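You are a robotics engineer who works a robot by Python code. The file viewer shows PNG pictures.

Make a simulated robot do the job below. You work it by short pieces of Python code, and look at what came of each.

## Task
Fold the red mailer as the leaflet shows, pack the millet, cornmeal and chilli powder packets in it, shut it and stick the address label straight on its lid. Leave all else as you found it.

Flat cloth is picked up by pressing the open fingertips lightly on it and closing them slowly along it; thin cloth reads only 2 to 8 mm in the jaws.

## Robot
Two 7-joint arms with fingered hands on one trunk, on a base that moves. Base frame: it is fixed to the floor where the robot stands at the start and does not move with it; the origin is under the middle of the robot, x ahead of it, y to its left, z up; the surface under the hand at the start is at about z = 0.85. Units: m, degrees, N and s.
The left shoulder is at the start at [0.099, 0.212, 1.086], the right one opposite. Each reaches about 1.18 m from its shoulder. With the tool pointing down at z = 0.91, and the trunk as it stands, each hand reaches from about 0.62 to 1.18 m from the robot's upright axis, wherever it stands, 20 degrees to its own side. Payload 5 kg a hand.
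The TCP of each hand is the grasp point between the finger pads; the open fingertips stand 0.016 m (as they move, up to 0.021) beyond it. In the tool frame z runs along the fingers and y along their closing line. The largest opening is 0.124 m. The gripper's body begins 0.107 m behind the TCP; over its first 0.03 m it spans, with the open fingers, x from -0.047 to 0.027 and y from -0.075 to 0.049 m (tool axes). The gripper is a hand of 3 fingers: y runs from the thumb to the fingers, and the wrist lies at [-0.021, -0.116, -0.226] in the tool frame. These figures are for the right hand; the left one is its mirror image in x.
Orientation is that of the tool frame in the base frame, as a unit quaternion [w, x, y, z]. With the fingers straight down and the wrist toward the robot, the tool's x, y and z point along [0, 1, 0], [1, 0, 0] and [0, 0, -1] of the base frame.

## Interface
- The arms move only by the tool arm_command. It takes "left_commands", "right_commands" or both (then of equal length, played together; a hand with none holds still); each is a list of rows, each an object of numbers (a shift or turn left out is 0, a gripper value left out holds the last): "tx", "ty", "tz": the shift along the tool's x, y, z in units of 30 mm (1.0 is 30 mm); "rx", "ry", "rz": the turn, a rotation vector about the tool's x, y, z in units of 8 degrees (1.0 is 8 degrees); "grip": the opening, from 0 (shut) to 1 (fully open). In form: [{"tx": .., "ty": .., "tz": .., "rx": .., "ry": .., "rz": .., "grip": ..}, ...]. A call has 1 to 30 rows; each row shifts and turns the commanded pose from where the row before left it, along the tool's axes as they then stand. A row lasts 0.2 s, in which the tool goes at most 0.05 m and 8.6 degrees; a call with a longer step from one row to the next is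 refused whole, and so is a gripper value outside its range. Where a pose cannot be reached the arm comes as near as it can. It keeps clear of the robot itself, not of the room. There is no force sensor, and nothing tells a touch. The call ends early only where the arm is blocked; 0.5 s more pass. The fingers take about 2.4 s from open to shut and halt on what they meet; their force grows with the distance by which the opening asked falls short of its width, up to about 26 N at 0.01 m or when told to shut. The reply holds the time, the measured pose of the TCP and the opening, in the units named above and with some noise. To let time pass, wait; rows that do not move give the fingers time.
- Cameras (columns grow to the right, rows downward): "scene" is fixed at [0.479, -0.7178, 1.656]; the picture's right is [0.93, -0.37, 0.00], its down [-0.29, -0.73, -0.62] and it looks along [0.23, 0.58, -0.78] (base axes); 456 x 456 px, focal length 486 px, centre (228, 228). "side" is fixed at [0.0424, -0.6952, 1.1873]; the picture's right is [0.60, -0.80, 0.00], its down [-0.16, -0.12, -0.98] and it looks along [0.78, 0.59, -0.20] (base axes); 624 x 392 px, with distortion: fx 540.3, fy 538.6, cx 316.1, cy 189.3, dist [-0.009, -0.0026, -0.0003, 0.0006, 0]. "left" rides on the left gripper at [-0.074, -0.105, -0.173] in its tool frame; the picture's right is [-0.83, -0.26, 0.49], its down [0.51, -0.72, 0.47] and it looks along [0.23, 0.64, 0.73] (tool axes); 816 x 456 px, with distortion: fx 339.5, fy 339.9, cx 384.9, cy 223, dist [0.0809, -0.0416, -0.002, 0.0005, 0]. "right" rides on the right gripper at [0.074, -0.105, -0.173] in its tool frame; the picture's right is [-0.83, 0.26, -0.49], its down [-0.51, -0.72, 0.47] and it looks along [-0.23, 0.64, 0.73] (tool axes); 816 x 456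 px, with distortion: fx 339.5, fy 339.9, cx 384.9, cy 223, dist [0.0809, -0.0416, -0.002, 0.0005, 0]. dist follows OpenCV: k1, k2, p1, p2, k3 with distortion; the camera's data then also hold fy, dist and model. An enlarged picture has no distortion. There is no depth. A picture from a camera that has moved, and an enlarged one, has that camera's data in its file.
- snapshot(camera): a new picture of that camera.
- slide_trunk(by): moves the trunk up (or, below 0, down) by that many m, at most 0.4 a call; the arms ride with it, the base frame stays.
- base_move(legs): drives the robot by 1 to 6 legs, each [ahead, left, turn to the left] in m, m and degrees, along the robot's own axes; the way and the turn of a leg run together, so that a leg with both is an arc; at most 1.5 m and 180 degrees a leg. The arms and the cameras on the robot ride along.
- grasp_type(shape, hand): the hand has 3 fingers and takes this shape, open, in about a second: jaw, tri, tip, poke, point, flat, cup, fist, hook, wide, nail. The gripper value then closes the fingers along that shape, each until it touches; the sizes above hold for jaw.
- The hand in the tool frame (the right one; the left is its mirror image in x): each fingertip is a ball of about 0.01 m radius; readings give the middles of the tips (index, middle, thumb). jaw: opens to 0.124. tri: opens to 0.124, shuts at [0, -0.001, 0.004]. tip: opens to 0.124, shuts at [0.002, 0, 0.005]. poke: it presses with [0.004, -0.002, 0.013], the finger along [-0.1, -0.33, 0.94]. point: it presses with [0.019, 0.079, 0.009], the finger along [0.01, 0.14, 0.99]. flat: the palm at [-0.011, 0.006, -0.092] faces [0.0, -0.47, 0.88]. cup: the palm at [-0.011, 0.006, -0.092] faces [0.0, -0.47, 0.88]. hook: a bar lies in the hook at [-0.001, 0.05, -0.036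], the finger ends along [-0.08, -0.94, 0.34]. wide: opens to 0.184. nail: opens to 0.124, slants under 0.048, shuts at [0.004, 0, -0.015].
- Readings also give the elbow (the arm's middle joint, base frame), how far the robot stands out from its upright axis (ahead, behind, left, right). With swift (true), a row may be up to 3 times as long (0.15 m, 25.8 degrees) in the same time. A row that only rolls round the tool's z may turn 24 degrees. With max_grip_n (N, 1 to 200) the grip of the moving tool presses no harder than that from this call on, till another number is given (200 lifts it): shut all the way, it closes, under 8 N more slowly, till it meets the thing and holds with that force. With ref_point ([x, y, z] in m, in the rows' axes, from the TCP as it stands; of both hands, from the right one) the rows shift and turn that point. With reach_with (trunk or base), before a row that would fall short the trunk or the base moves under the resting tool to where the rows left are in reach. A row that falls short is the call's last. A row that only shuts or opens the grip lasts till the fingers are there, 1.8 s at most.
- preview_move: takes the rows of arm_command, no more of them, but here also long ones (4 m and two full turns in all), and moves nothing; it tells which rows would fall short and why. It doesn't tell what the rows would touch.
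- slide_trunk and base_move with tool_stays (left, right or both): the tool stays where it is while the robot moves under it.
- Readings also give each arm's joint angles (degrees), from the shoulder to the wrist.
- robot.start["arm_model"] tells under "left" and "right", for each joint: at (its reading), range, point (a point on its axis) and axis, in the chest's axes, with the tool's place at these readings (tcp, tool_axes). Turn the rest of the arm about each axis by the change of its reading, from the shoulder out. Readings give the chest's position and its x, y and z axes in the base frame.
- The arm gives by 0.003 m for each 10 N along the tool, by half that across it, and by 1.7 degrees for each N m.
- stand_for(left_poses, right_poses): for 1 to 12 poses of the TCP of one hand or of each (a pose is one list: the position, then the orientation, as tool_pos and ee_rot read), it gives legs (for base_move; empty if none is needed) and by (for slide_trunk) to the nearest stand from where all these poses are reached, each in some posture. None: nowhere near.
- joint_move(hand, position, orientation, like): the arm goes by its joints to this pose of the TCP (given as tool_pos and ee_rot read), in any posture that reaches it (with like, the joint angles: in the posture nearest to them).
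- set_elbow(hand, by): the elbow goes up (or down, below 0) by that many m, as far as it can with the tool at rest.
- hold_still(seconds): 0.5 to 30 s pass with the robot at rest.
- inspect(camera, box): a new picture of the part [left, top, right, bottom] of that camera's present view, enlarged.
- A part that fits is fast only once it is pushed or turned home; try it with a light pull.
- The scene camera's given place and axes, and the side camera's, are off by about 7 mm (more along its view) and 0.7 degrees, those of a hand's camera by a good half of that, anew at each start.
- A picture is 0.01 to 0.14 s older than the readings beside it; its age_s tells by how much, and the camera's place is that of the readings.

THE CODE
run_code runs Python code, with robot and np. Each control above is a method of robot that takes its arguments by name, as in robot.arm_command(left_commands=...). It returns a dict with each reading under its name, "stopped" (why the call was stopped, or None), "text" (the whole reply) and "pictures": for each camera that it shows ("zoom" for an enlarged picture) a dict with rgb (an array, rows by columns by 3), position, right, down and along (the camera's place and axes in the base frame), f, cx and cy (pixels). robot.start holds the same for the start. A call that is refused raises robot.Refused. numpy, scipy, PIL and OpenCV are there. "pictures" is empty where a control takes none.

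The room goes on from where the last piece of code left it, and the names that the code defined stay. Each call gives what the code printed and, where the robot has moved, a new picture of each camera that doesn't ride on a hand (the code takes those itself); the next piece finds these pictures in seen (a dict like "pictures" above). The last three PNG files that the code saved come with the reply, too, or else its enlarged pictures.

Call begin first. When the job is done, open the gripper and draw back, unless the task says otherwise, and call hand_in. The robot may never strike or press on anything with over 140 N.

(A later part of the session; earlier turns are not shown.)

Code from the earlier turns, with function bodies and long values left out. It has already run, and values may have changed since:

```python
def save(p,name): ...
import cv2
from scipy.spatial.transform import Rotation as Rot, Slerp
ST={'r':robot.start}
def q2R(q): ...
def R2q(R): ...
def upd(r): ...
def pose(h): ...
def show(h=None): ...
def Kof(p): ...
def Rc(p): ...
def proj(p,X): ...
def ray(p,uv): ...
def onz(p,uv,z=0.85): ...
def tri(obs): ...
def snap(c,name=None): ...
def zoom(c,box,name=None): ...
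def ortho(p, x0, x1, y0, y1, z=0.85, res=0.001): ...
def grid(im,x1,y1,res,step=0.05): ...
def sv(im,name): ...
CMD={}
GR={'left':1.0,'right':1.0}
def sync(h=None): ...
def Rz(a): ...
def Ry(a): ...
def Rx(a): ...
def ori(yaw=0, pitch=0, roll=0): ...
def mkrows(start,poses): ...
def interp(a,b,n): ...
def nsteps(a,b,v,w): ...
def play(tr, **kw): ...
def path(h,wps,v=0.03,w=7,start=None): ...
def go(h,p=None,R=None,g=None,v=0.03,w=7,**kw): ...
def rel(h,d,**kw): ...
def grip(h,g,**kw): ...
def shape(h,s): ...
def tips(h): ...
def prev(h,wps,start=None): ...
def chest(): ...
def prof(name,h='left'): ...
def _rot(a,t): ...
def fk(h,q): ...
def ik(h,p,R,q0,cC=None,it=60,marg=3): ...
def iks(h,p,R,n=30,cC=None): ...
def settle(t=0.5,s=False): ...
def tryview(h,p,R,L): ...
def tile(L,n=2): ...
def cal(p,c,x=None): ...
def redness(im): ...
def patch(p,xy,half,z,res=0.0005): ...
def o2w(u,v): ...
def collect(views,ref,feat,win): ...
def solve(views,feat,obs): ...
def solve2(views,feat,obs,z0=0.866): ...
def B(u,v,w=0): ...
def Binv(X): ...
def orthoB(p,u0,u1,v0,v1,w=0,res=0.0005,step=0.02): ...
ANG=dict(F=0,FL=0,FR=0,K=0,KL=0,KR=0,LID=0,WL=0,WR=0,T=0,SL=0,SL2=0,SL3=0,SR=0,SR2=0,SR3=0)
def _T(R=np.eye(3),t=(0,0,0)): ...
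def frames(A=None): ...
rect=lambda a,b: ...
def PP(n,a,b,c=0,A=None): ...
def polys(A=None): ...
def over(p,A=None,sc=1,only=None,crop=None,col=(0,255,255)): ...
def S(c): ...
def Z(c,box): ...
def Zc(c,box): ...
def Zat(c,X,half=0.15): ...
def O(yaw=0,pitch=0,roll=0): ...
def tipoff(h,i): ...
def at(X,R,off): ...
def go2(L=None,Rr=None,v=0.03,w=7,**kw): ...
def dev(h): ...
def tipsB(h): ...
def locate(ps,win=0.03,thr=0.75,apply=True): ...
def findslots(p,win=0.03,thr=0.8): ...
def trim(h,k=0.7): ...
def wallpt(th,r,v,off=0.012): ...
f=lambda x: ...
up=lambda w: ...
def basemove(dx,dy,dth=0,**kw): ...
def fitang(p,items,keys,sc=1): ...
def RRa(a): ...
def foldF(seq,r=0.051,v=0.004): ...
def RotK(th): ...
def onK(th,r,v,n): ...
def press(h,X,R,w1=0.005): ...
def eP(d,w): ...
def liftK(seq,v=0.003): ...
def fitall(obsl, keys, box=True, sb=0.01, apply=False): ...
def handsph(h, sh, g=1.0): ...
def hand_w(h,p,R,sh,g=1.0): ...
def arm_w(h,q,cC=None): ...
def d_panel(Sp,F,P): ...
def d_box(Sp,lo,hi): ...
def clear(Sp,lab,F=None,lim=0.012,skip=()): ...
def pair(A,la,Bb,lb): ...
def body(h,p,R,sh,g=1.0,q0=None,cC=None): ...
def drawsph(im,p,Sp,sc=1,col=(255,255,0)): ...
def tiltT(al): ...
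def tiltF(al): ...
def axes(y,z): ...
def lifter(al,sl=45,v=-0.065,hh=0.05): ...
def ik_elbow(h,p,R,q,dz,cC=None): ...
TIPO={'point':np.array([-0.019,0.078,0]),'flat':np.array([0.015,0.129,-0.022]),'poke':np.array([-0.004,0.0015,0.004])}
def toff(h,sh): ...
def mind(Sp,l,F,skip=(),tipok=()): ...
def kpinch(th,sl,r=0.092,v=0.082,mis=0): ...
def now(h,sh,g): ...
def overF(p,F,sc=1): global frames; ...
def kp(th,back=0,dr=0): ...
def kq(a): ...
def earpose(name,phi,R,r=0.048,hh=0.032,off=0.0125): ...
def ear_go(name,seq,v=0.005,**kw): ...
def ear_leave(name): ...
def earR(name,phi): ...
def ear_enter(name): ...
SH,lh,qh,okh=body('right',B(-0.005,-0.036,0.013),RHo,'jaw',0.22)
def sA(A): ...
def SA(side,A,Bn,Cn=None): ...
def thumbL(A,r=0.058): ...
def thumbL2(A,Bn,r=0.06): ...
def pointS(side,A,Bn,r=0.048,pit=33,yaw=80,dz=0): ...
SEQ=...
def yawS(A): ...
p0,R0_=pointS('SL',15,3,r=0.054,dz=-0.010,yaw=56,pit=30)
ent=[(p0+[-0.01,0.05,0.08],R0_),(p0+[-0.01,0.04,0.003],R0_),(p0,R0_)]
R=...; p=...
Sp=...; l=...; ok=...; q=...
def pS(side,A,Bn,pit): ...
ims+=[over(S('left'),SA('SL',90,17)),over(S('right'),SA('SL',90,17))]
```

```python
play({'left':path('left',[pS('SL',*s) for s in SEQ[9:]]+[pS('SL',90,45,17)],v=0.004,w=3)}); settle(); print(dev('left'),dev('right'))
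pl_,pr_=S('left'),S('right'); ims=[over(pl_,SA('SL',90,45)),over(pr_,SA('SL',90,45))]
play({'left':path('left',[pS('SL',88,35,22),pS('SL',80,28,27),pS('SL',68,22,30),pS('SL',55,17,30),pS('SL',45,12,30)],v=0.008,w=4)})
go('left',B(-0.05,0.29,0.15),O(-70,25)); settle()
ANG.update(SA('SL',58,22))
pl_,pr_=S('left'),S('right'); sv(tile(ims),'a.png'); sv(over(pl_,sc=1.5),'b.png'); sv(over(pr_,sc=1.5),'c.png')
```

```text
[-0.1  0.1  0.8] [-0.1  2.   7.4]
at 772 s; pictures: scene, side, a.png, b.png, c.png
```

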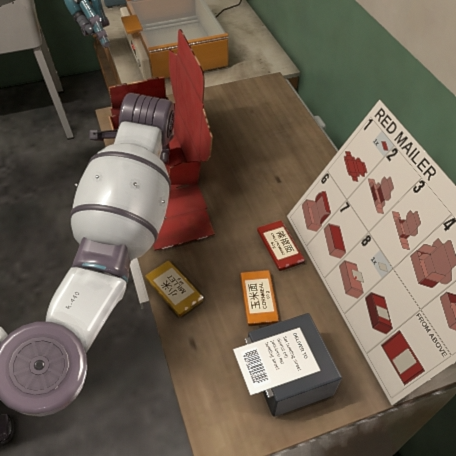

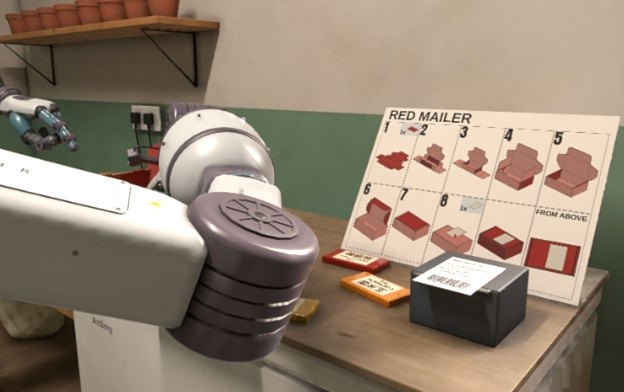

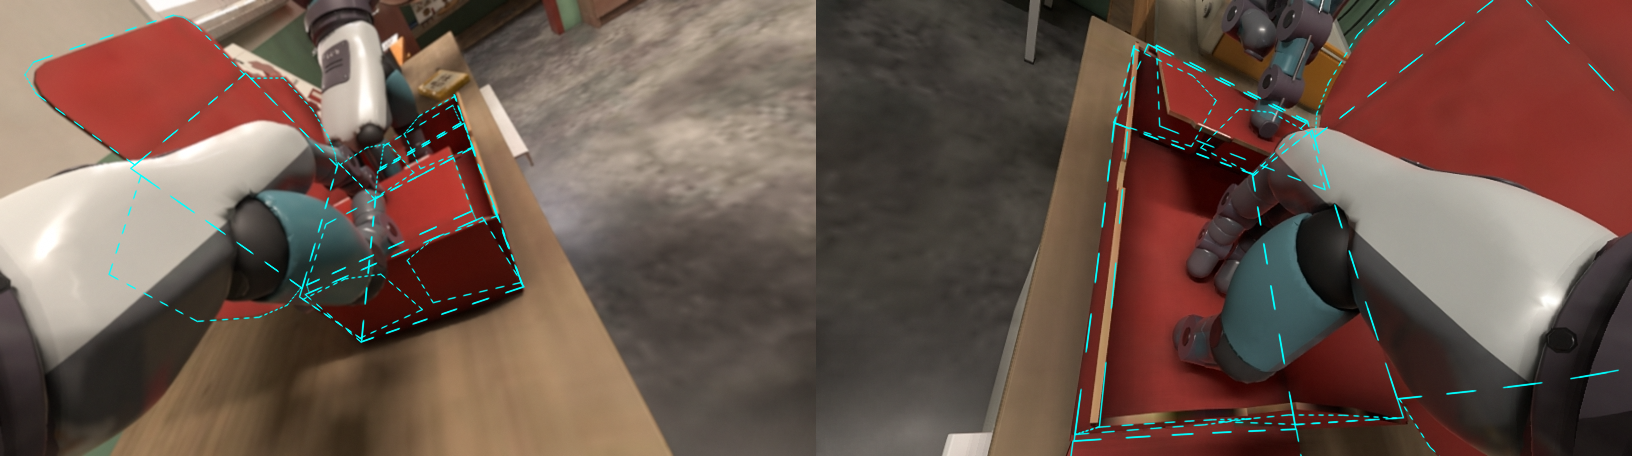

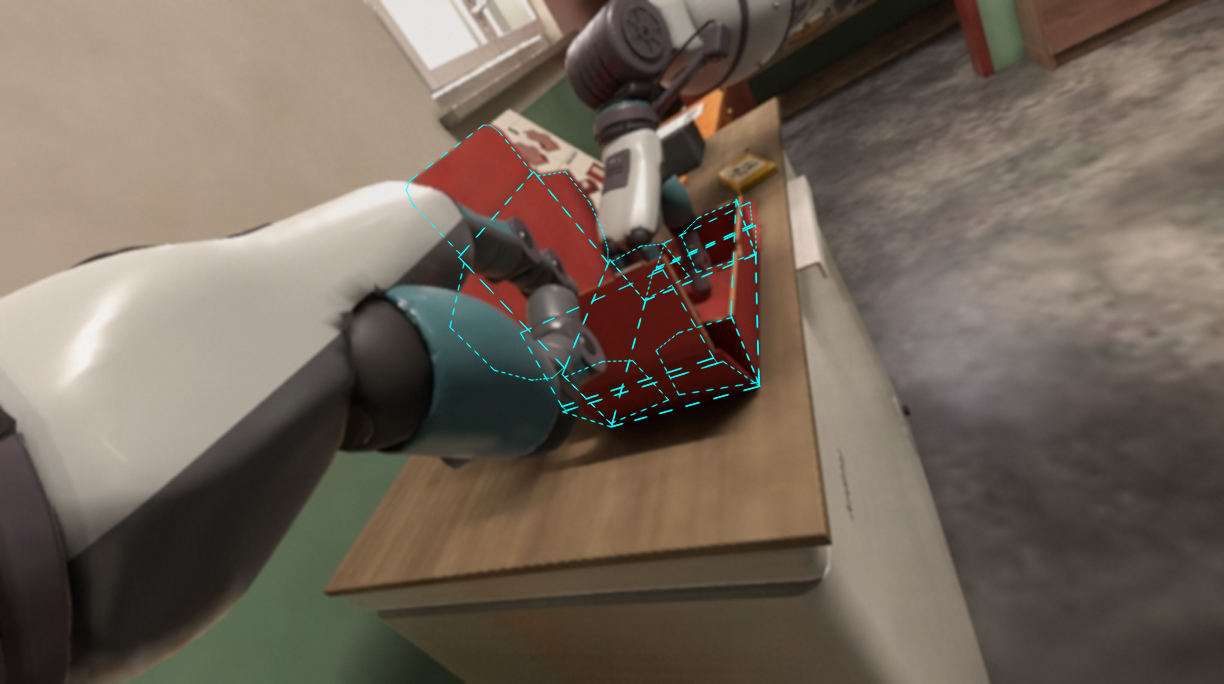

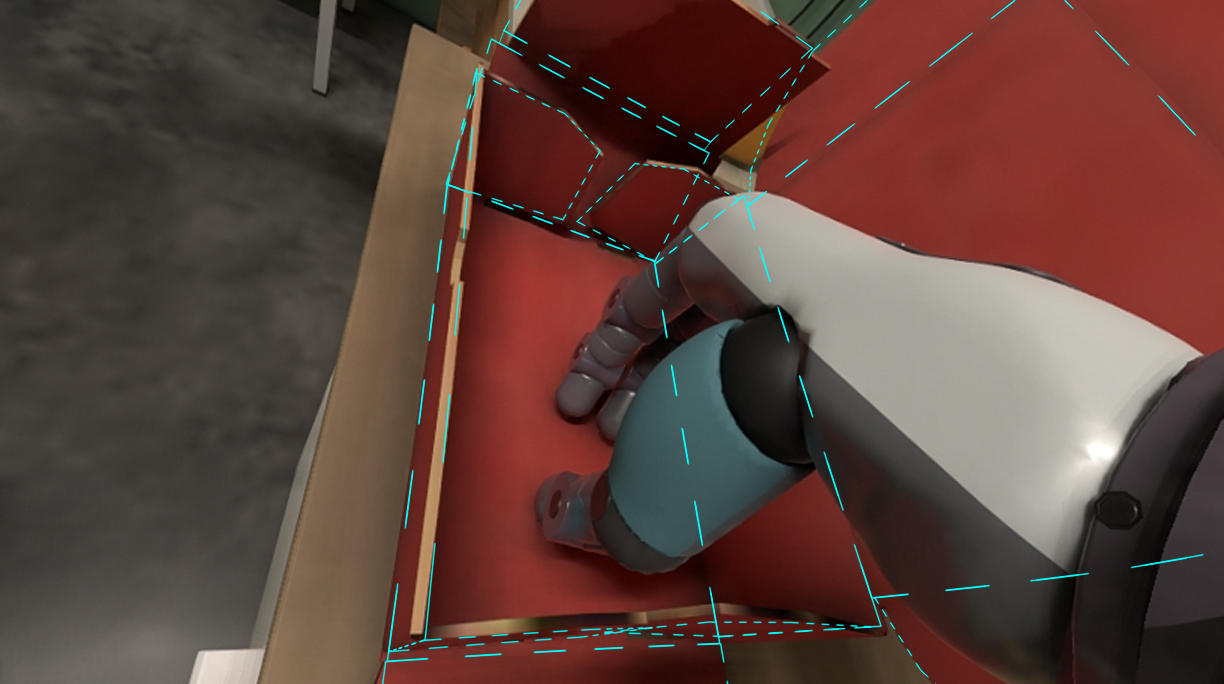

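```python
ANG.update(SA('SL',62,24))
def rollpose(side,A,Bn,hT=None,pit=None,dist=0.08,r=0.046,sq=0.0,dv=0.0):
    h='left' if side=='SL' else 'right'; s=1 if h=='left' else -1; AA=SA(side,A,Bn)
    f=Binv(PP(side+'3',r,0,-0.0115,AA))
    if hT is not None: t=Binv(PP(side,hT,0,-0.0115,AA))
    else: t=f+np.array([0,s*np.cos(np.radians(pit)),-np.sin(np.radians(pit))])*dist
    d=f-t; L=np.linalg.norm(d); pt=np.degrees(np.arctan2(d[2],-s*d[1])); R=O(-90*s,pt); m=(f+t)/2
    g=(L-0.0195-sq)/0.124
    return at(B(-0.004,m[1]+s*dv,m[2]),R,(0,0,0.004)),R,float(np.clip(g,0,1)),pt
RSEQ=[dict(A=52,Bn=20,pit=42),dict(A=62,Bn=24,pit=42),dict(A=75,Bn=30,pit=42),dict(A=86,Bn=36,pit=42),dict(A=90,Bn=41,hT=0.047),dict(A=90,Bn=47,hT=0.047),dict(A=90,Bn=54,hT=0.047),dict(A=90,Bn=61,hT=0.045),dict(A=90,Bn=68,hT=0.042),dict(A=90,Bn=75,hT=0.038),dict(A=90,Bn=82,hT=0.033),dict(A=90,Bn=90,hT=0.03)]
q=None
for s in RSEQ:
    p,R,g,pt=rollpose('SL',**s); F=frames(SA('SL',s['A'],s['Bn'])); Sp,l,q,ok=body('left',p,R,'jaw',g,q); m=np.array([x not in('ixT','mdT','thT','ix2','md2','th2') for x in l])
    print(s,round(g,2),round(pt),ok,q.round(0),clear(Sp[m],[x for x,t in zip(l,m) if t],F,0.012),pair(Sp,l,SH,lh),clear(SH,lh,F,0.015,('floor','table','FR')))
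```

```text
{'A': 52, 'Bn': 20, 'pit': 42} 0.49 42 True [ 73.  42. -25.  81. 127. -83. -71.] {'SL3': ('md1', -3)} ('ixT', 'ix0', 140) {}
{'A': 62, 'Bn': 24, 'pit': 42} 0.49 42 True [ 74.  41. -26.  84. 126. -81. -69.] {'SL3': ('md1', 4)} ('ixT', 'ix0', 114) {}
{'A': 75, 'Bn': 30, 'pit': 42} 0.49 42 True [ 74.  39. -28.  86. 124. -78. -67.] {'SL3': ('md1', 11)} ('ixT', 'ix0', 77) {}
{'A': 86, 'Bn': 36, 'pit': 42} 0.49 42 True [ 73.  38. -29.  87. 122. -76. -66.] {} ('ixT', 'ix0', 48) {}
{'A': 90, 'Bn': 41, 'hT': 0.047} 0.46 39 True [ 74.  38. -31.  88. 119. -75. -65.] {} ('ixT', 'ix0', 36) {}
{'A': 90, 'Bn': 47, 'hT': 0.047} 0.43 31 True [ 78.  39. -35.  90. 114. -76. -61.] {} ('md1', 'ix0', 30) {'SL3': ('md0', 14)}
{'A': 90, 'Bn': 54, 'hT': 0.047} 0.4 22 True [ 82.  39. -39.  91. 108. -77. -56.] {} ('md1', 'md0', 23) {'SL3': ('md0', 14)}
{'A': 90, 'Bn': 61, 'hT': 0.045} 0.36 14 True [ 85.  39. -43.  92. 103. -79. -52.] {} ('md1', 'md0', 20) {}
{'A': 90, 'Bn': 68, 'hT': 0.042} 0.31 7 True [ 88.  39. -47.  93.  98. -82. -49.] {'SL3': ('ix1', 12)} ('md0', 'md0', 17) {}
{'A': 90, 'Bn': 75, 'hT': 0.038} 0.25 2 True [ 90.  39. -49.  93.  95. -84. -47.] {'SL': ('th1', 10), 'SL3': ('ix1', 10)} ('md0', 'md0', 17) {}
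{'A': 90, 'Bn': 82, 'hT': 0.033} 0.17 -2 True [ 91.  38. -51.  93.  93. -85. -46.] {'SL': ('th1', 9), 'SL2': ('th1', 12), 'SL3': ('ix1', 6)} ('md0', 'md0', 20) {}
{'A': 90, 'Bn': 90, 'hT': 0.03} 0.08 -8 True [ 93.  38. -54.  94.  89. -88. -44.] {'FL': ('ix1', 7), 'SL': ('th1', 6), 'SL2': ('th1', 8), 'SL3': ('ix1', 2)} ('md0', 'md0', 24) {}
at 772 s; pictures: none, as the robot has not moved
```

```python
shape('left','jaw'); grip('left',0.49,max_grip_n=200)
p,R,g,pt=rollpose('SL',**RSEQ[0])
print(prev('left',[(p+[0,0.03,0.03],R)]+[rollpose('SL',**s)[:2] for s in RSEQ])[:300])
go('left',p+[0,0.03,0.03],R); settle(); trim('left'); go('left',p,R,v=0.01)
def roll_to(side,s,v=0.004):
    h='left' if side=='SL' else 'right'; p,R,g,pt=rollpose(side,**s)
    seg=path(h,[(p,R)],v=v,w=3); seg=[seg[0]+(g,)]+seg[1:] if abs(g-GR[h])>0.02 else seg
    if abs(g-GR[h])>0.02: GR[h]=g
    play({h:seg}); print(s,round(g,2),ST['r'][h+'_opening'],dev(h))
GR['left']=0.49
for s in RSEQ[1:6]: roll_to('SL',s)
ims=[over(S('left'),SA('SL',90,47)),over(S('right'),SA('SL',90,47))]
for s in RSEQ[6:9]: roll_to('SL',s)
ims+=[over(S('left'),SA('SL',90,68)),over(S('right'),SA('SL',90,68))]
sv(tile(ims),'a.png'); print(tipsB('left'),dev('right'))
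```

```text
every row is in reach
left fingertips at the last pose, as now bent (base frame): [[0.63, 0.182, 0.887], [0.654, 0.181, 0.887], [0.642, 0.26, 0.9]]
{'A': 62, 'Bn': 24, 'pit': 42} 0.49 0.0601 [-0.6  0.6 -0.7]
{'A': 75, 'Bn': 30, 'pit': 42} 0.49 0.06 [-1.3  0.3 -0.5]
{'A': 86, 'Bn': 36, 'pit': 42} 0.49 0.0603 [-1.5  0.5 -0. ]
{'A': 90, 'Bn': 41, 'hT': 0.047} 0.46 0.056 [-0.9  0.9 -0.6]
{'A': 90, 'Bn': 47, 'hT': 0.047} 0.43 0.0505 [-1.8  0.6  1.5]
{'A': 90, 'Bn': 54, 'hT': 0.047} 0.4 0.0473 [-1.4  0.4  1.5]
{'A': 90, 'Bn': 61, 'hT': 0.045} 0.36 0.0429 [-1.3  0.7  1.5]
{'A': 90, 'Bn': 68, 'hT': 0.042} 0.31 0.0373 [-1.9  0.4  1.4]
[[-0.0142  0.0633  0.0493]
 [ 0.0107  0.0623  0.0507]
 [-0.0055  0.1172  0.0449]] [-1.3  2.4  6.3]
at 790 s; pictures: scene, side, a.png
```

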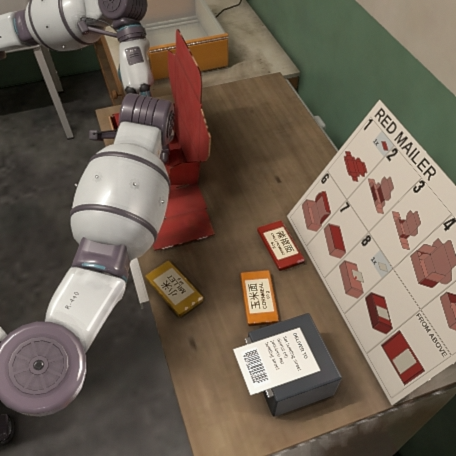

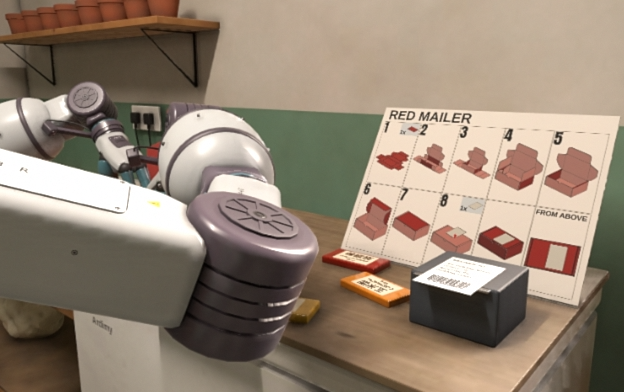

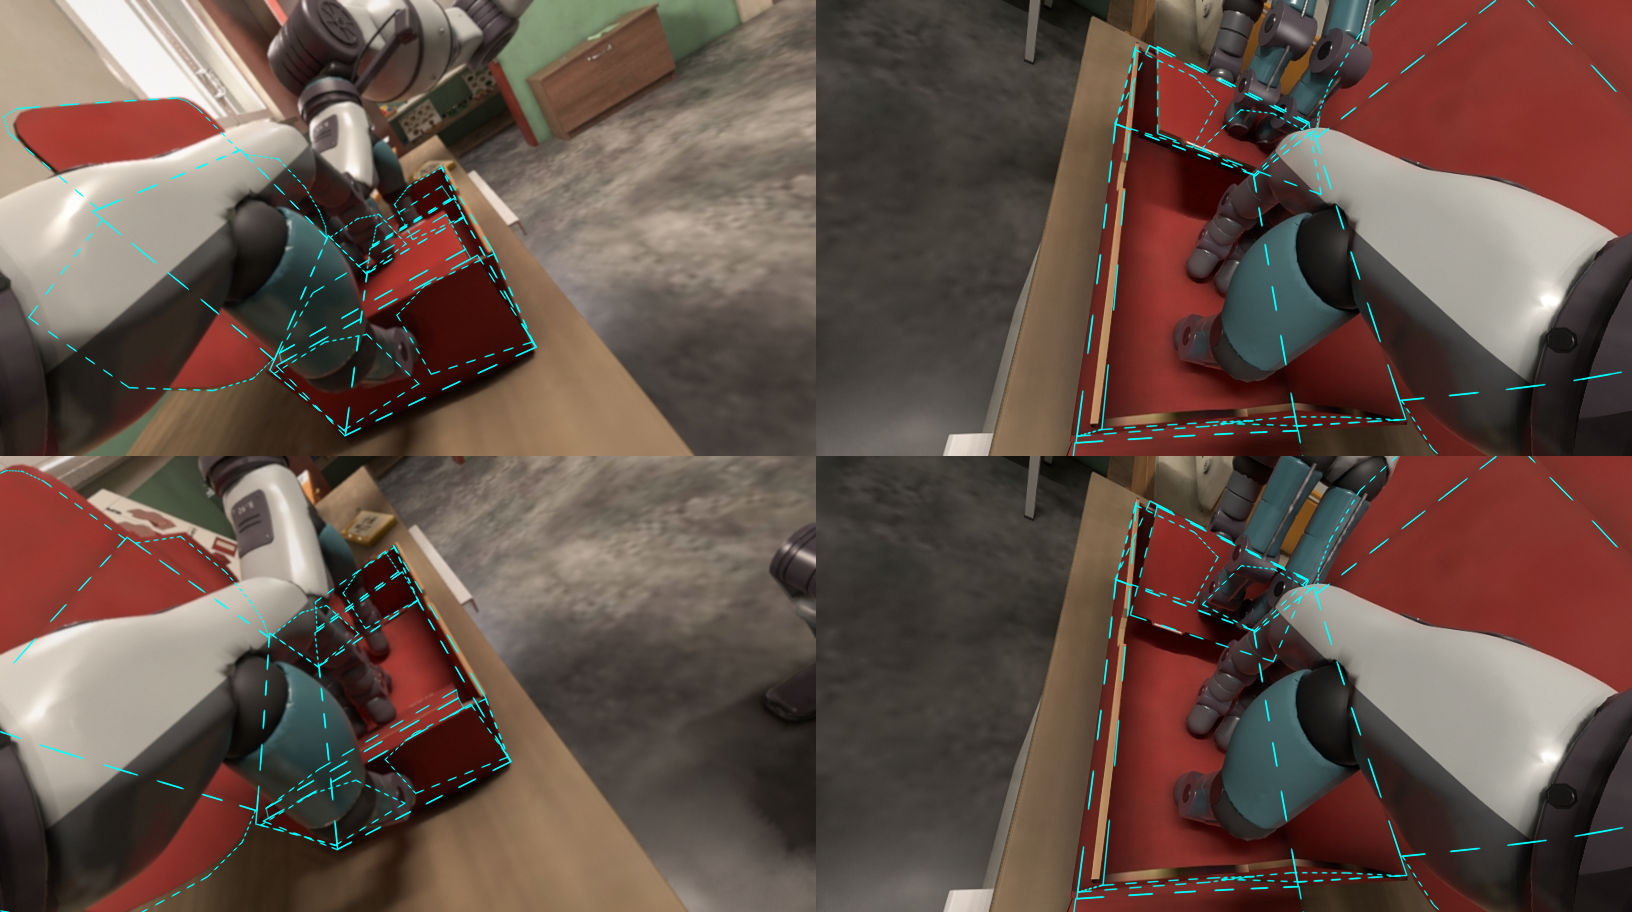

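```python
ims=[]
for s in RSEQ[9:]:
    roll_to('SL',s,0.003); settle(); ims.append(over(Zat('right',B(-0.03,0.09,0.02),0.075),SA('SL',90,s['Bn']),only=['SL3','floor'])); print(tipsB('left'))
sv(tile(ims),'a.png')
```

```text
dev left [-1.7  0.3  3.2] mm 0.3 deg
{'A': 90, 'Bn': 75, 'hT': 0.038} 0.25 0.0334 [-1.7  0.3  3.2]
[[-0.0141  0.07    0.0416]
 [ 0.0102  0.068   0.0415]
 [-0.0054  0.12    0.0421]]
  dev left [-2.1 -2.3  5.8] mm 0.6 deg
{'A': 90, 'Bn': 82, 'hT': 0.033} 0.17 0.0327 [-2.1 -2.3  5.8]
[[-0.0159  0.0703  0.0372]
 [ 0.0094  0.069   0.0361]
 [-0.008   0.1209  0.0397]]
  dev left [-1.9 -7.   9.2] mm 1.3 deg
{'A': 90, 'Bn': 90, 'hT': 0.03} 0.08 0.0361 [-1.9 -7.   9.2]
[[-0.014   0.0716  0.0341]
 [ 0.0104  0.0693  0.0345]
 [-0.0064  0.1193  0.0422]]
at 795 s; pictures: scene, side, a.png
```

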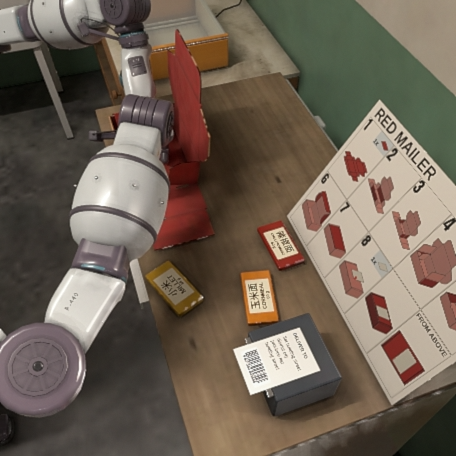

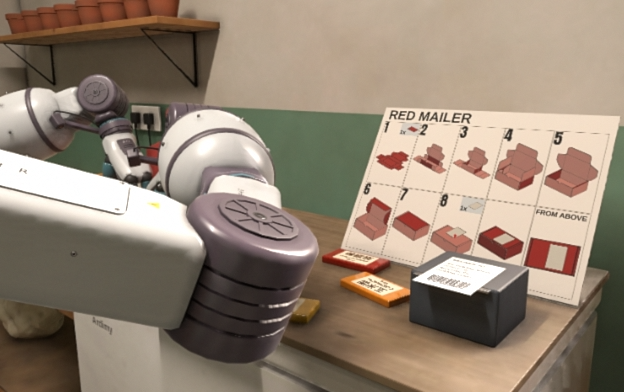

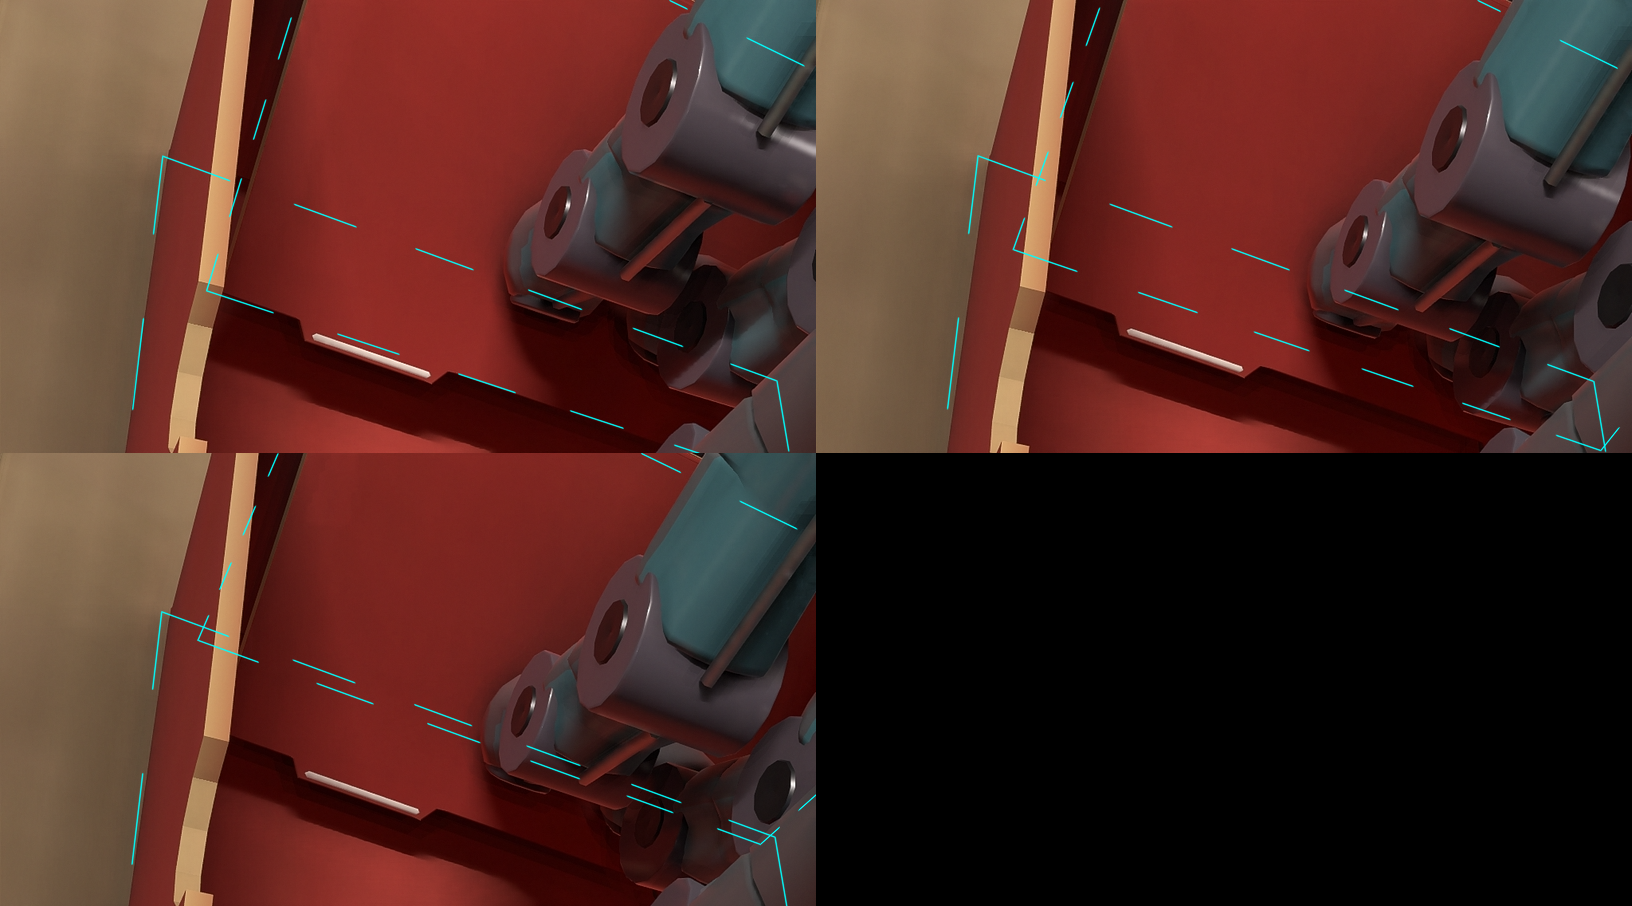

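```python
import inspect as _i
print(RSEQ); print(SEQ); print(ANG)
show()
```

```text
[{'A': 52, 'Bn': 20, 'pit': 42}, {'A': 62, 'Bn': 24, 'pit': 42}, {'A': 75, 'Bn': 30, 'pit': 42}, {'A': 86, 'Bn': 36, 'pit': 42}, {'A': 90, 'Bn': 41, 'hT': 0.047}, {'A': 90, 'Bn': 47, 'hT': 0.047}, {'A': 90, 'Bn': 54, 'hT': 0.047}, {'A': 90, 'Bn': 61, 'hT': 0.045}, {'A': 90, 'Bn': 68, 'hT': 0.042}, {'A': 90, 'Bn': 75, 'hT': 0.038}, {'A': 90, 'Bn': 82, 'hT': 0.033}, {'A': 90, 'Bn': 90, 'hT': 0.03}]
[(15, 3, 33), (22, 7, 33), (30, 10, 33), (40, 11.5, 33), (50, 12.5, 33), (60, 13.5, 33), (70, 14.5, 33), (80, 15.5, 32), (90, 17, 30), (90, 24, 27), (90, 32, 24), (90, 40, 20)]
{'F': 83, 'FL': 92, 'FR': 91, 'K': 83, 'KL': 89.5742472545338, 'KR': 92, 'LID': 1, 'WL': 0, 'WR': 0, 'T': 0, 'SL': 62, 'SL2': 24, 'SL3': 24, 'SR': 0, 'SR2': 0, 'SR3': 0}
left p [0.6387 0.2125 0.9071] y [-0.04 -0.99 -0.12] z [ 0.01  0.12 -0.99] open 0.0361 jaw J [92.1, 37.2, -51.6, 93.9, 88.9, -88.1, -44.3] elb [0.3436, 0.5764, 1.0044]
right p [0.6323 0.0811 0.8807] y [0.38 0.92 0.02] z [ 0.01  0.01 -1.  ] open 0.0275 jaw J [94.7, 38.0, -63.9, 102.5, 77.8, -65.5, -10.5] elb [0.346, -0.3826, 1.0182]
t 794.7 base [-0.0965, 0.0979, 0.1] trunk [-0.375, 0.188]
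at 795 s; pictures: none, as the robot has not moved
```

```python
pr=S('right'); pl=S('left')
zr=Zat('right',B(0,0.09,0.04),0.12)
zl=Zat('left',B(0,0.09,0.04),0.12)
zs=Zat('scene',B(0,0.09,0.04),0.11)
zd=Zat('side',B(0,0.09,0.04),0.13)
A=SA('SL',90,75)
sv(tile([pr,pl],1),'a.png'); sv(tile([zr,zl],1),'b.png')
print(np.asarray(zs['rgb']).shape,np.asarray(zd['rgb']).shape, Binv(pr['position']),Binv(pl['position']))
a=np.asarray(zs['rgb']); b=np.asarray(zd['rgb'])
a2=cv2.resize(a,(800,800),interpolation=cv2.INTER_CUBIC); b2=cv2.resize(b,(800,int(800*b.shape[0]/b.shape[1])),interpolation=cv2.INTER_CUBIC)
sv(np.vstack([a2,b2]).astype(np.uint8),'c.png')
```

```text
(456, 456, 3) (388, 624, 3) [-0.1152 -0.11    0.1944] [-0.0805  0.1801  0.2287]
at 795 s; pictures: a.png, b.png, c.png
```

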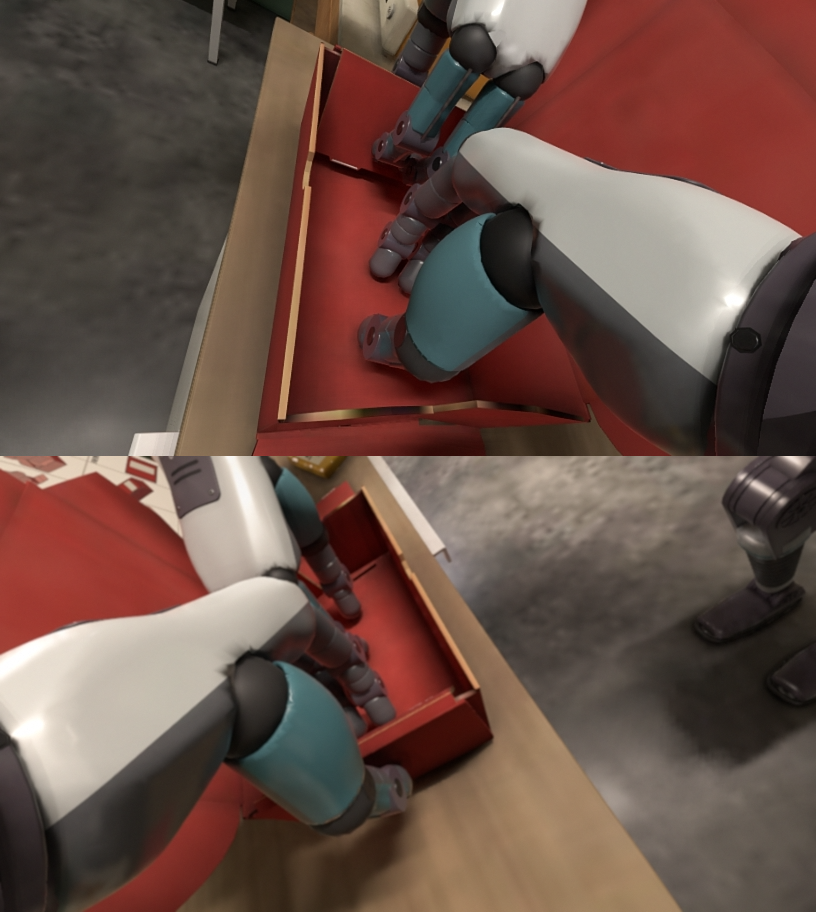

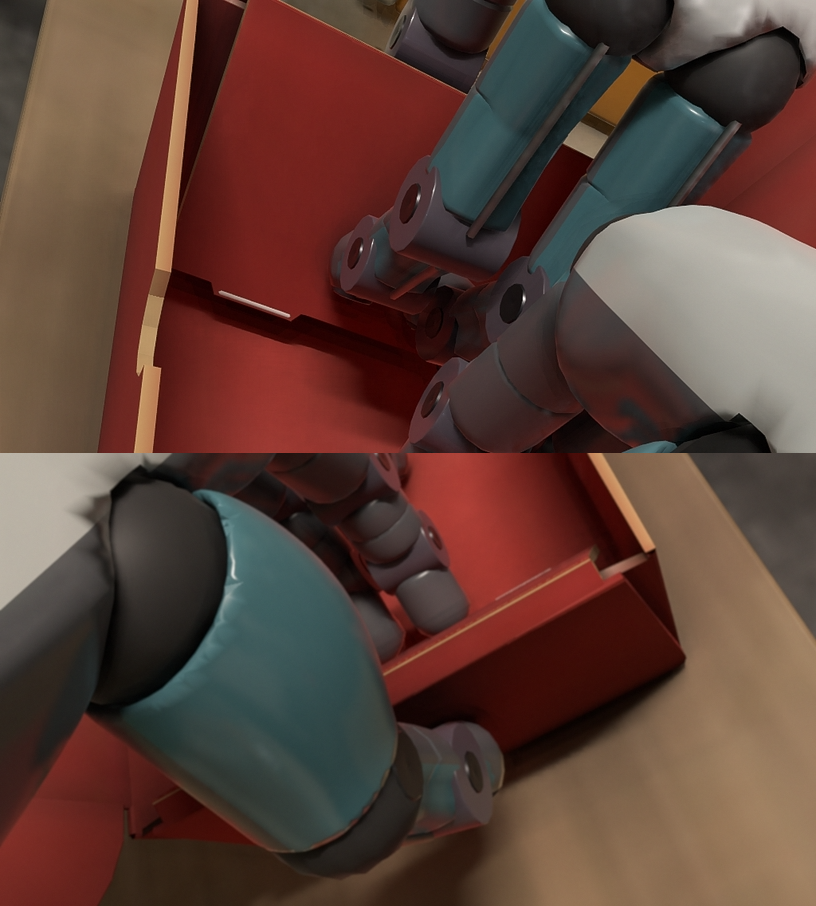

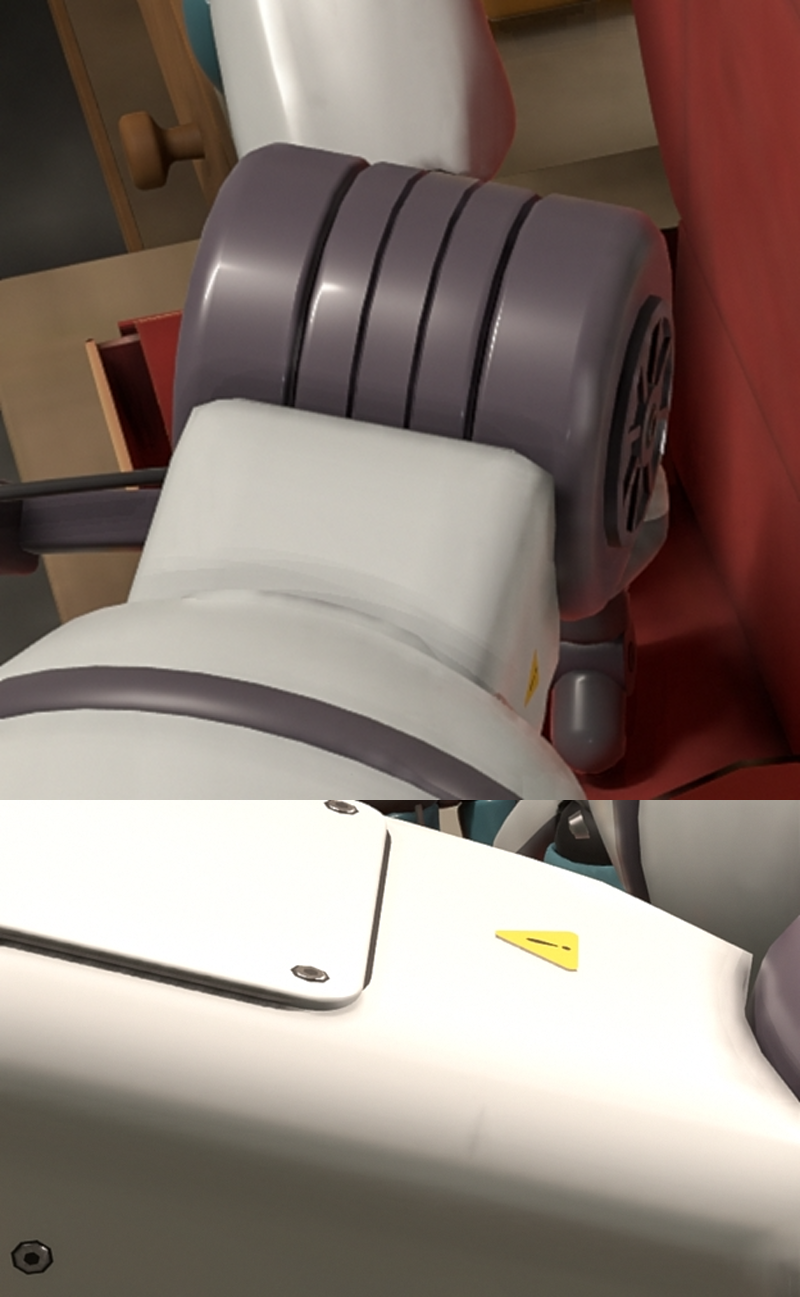

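```python
z1=Zat('right',B(-0.045,0.068,0.005),0.045)
z2=Zat('left',B(-0.06,0.10,0.065),0.045)
z3=Zat('right',B(-0.06,0.10,0.07),0.045)
z4=Zat('left',B(0.06,0.105,0.03),0.06)
sv(tile([z1,z3],1),'a.png'); sv(tile([z2,z4],1),'b.png')
A=SA('SL',90,75)
sv(np.vstack([over(zr,A,only=['SL','SL2','SL3','F','FL','floor']),over(zl,A,only=['SL','SL2','SL3','F','FL','floor'])]),'c.png')
```

```text
at 795 s; pictures: a.png, b.png, c.png
```

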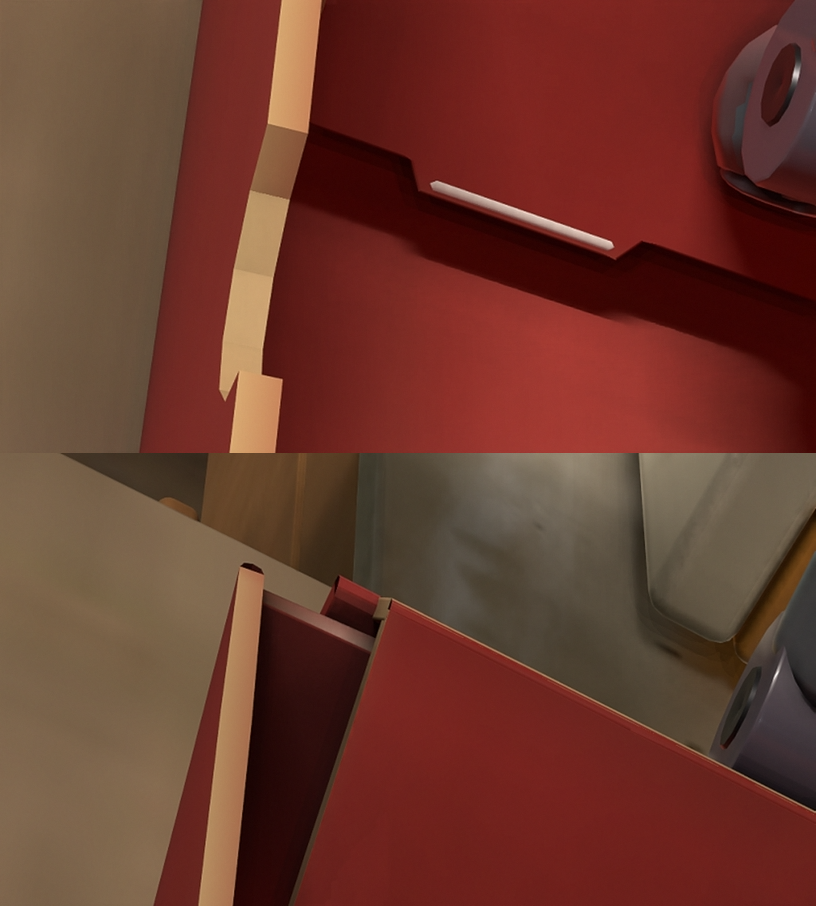

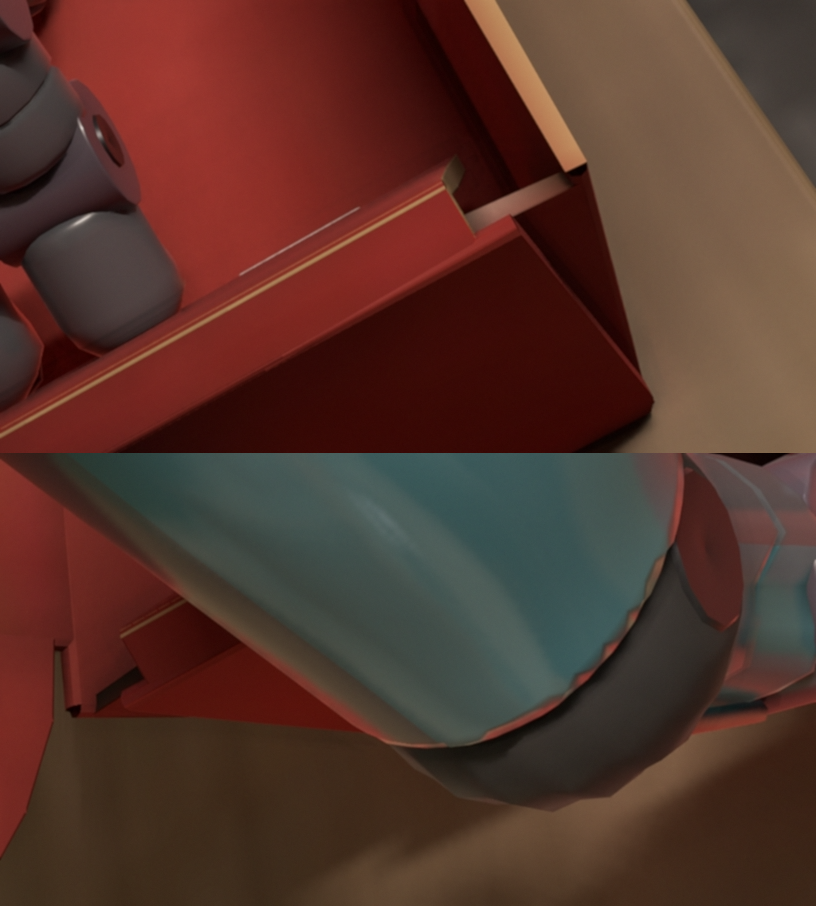

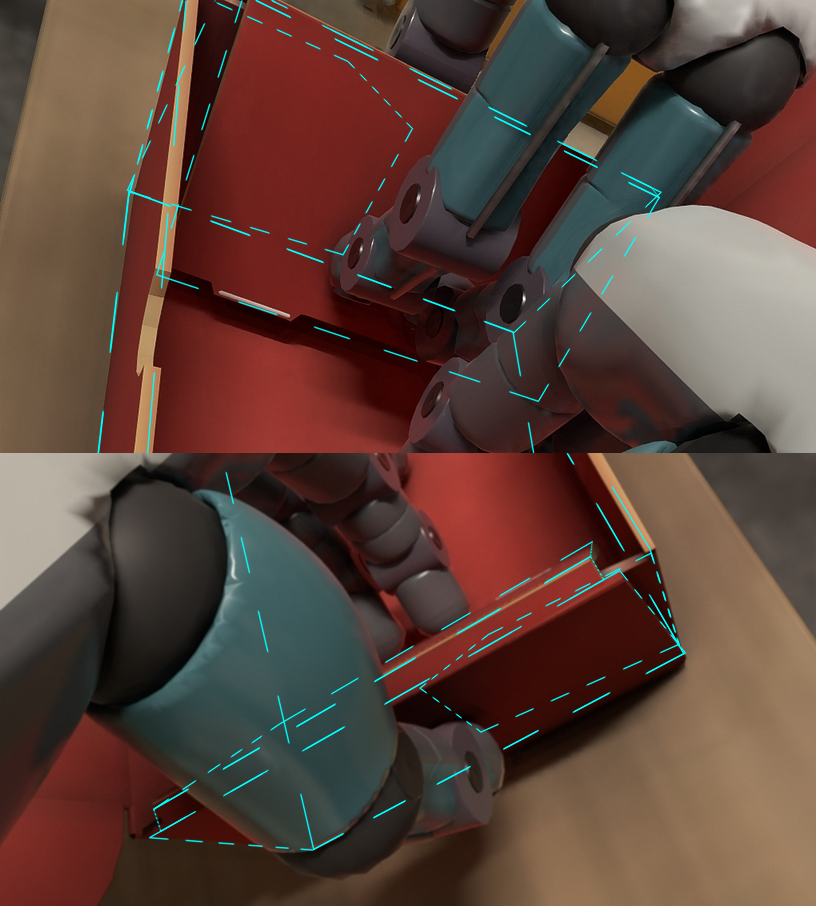

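```python
print([ (j['range']) for j in robot.start['arm_model']['left']['joints']] if 'joints' in robot.start['arm_model']['left'] else robot.start['arm_model']['left'].keys())
print(ST['r']['text'][-900:])
p0,R0=pose('left'); pc,Rcm=CMD['left']
print(Binv(p0),Binv(pc), np.degrees(Rot.from_matrix(R0@Rcm.T).as_rotvec()) if 'Rot' in globals() else '')
for k in (0.33,0.66,1.0):
    go('left',pc+(p0-pc)*k,Rcm,v=0.004); settle()
    print(k,dev('left'),dev('right'),ST['r']['left_opening'],tipsB('left').tolist())
```

```text
dict_keys(['at', 'range', 'point', 'axis', 'slides', 'tcp', 'tool_axes'])
ol_pos: [0.6387, 0.2125, 0.9071]
left_ee_rot: [-0.058, 0.998, -0.021, 0.005]
left_opening: 0.0361
left_shape: jaw
left_fingertips: [[-0.0083, 0.0256, 0.0041], [0.0161, 0.0278, 0.0036], [-0.0008, -0.0227, 0.0016]]
left_joint angles: [92.1, 37.2, -51.6, 93.9, 88.9, -88.1, -44.3]
left_elbow: [0.3436, 0.5764, 1.0044]
right_tool_pos: [0.6323, 0.0811, 0.8807]
right_ee_rot: [0.004, 0.196, 0.981, 0.007]
right_opening: 0.0275
right_shape: jaw
right_fingertips: [[0.0094, 0.0221, 0.0053], [-0.016, 0.0231, 0.005], [0.0004, -0.0235, 0.0029]]
right_joint angles: [94.7, 38.0, -63.9, 102.5, 77.8, -65.5, -10.5]
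right_elbow: [0.346, -0.3826, 1.0182]
trunk travel left (down, up): [-0.375, 0.188]
robot x, y, heading: [-0.0965, 0.0979, 0.1]
stands out: [0.816, 0.28, 0.574, 0.573]
chest position: [-0.0351, 0.0946, 1.1915]
chest axes: [[0.8563, 0.0025, -0.5164], [-0.0023, 1.0, 0.001], [0.5164, 0.0004, 0.8563]]
[-0.0056  0.0965  0.0412] [-0.004   0.1035  0.032 ] [-1.2087 -0.3832 -0.1889]
  dev left [-1.5 -5.2  6.4] mm 1.0 deg
0.33 [-1.6 -5.2  6.4] [-1.4  1.6  6.8] 0.0357 [[-0.0143, 0.071, 0.0341], [0.0101, 0.0687, 0.0345], [-0.0064, 0.119, 0.0411]]
  dev left [-1.3 -2.5  2.6] mm 0.8 deg
0.66 [-1.3 -2.5  2.6] [-0.8  1.8  7.3] 0.0356 [[-0.0145, 0.0714, 0.0334], [0.0099, 0.0692, 0.0337], [-0.0068, 0.1194, 0.0405]]
1.0 [-1.3 -1.1  0.9] [-0.6  1.8  7.3] 0.0333 [[-0.0146, 0.072, 0.0337], [0.0093, 0.0691, 0.0345], [-0.0067, 0.1193, 0.0425]]
at 798 s; pictures: scene, side
```

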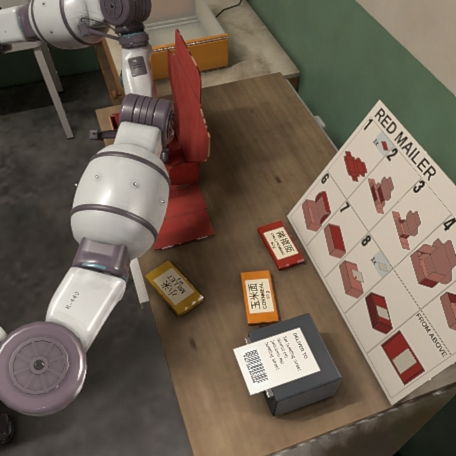

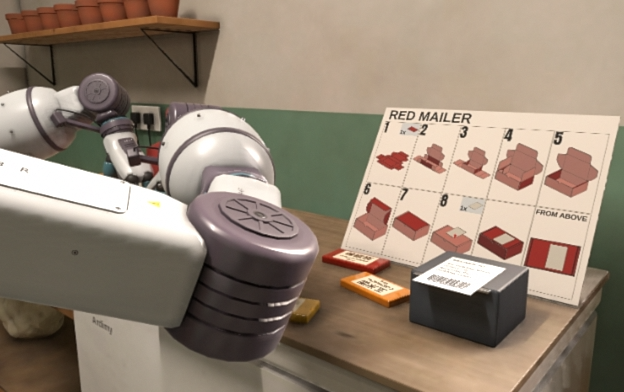

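```python
pR0,RR0=CMD['right']
go('right',pR0+up(0.02),v=0.005); go('right',B(-0.02,-0.045,0.12),v=0.03); settle()
print(dev('left'),ST['r']['left_opening'])
pr=S('right'); z1=Zat('right',B(0,0.08,0.03),0.10)
go('right',B(-0.16,-0.12,0.15),O(35,10),v=0.04); settle()
pr2=S('right'); z2=Zat('right',B(0,0.08,0.03),0.12)
zs=Zat('scene',B(0,0.09,0.04),0.10); zd=Zat('side',B(0,0.09,0.04),0.13)
sv(tile([z1,z2],1),'a.png'); sv(tile([pr,pr2],1),'b.png')
a=np.asarray(zs['rgb']); b=np.asarray(zd['rgb'])
a2=cv2.resize(a,(800,800),interpolation=cv2.INTER_CUBIC); b2=cv2.resize(b,(800,int(800*b.shape[0]/b.shape[1])),interpolation=cv2.INTER_CUBIC)
sv(np.vstack([a2,b2]).astype(np.uint8),'c.png')
```

```text
dev right [-1.7  1.9  3.1] mm 0.3 deg
  dev right [-0.6  3.1  2.8] mm 0.4 deg
[ 0.2  0.8 -0.6] 0.0297
  dev right [-1.3  0.6  2.7] mm 0.5 deg
at 806 s; pictures: scene, side, a.png, b.png, c.png
```

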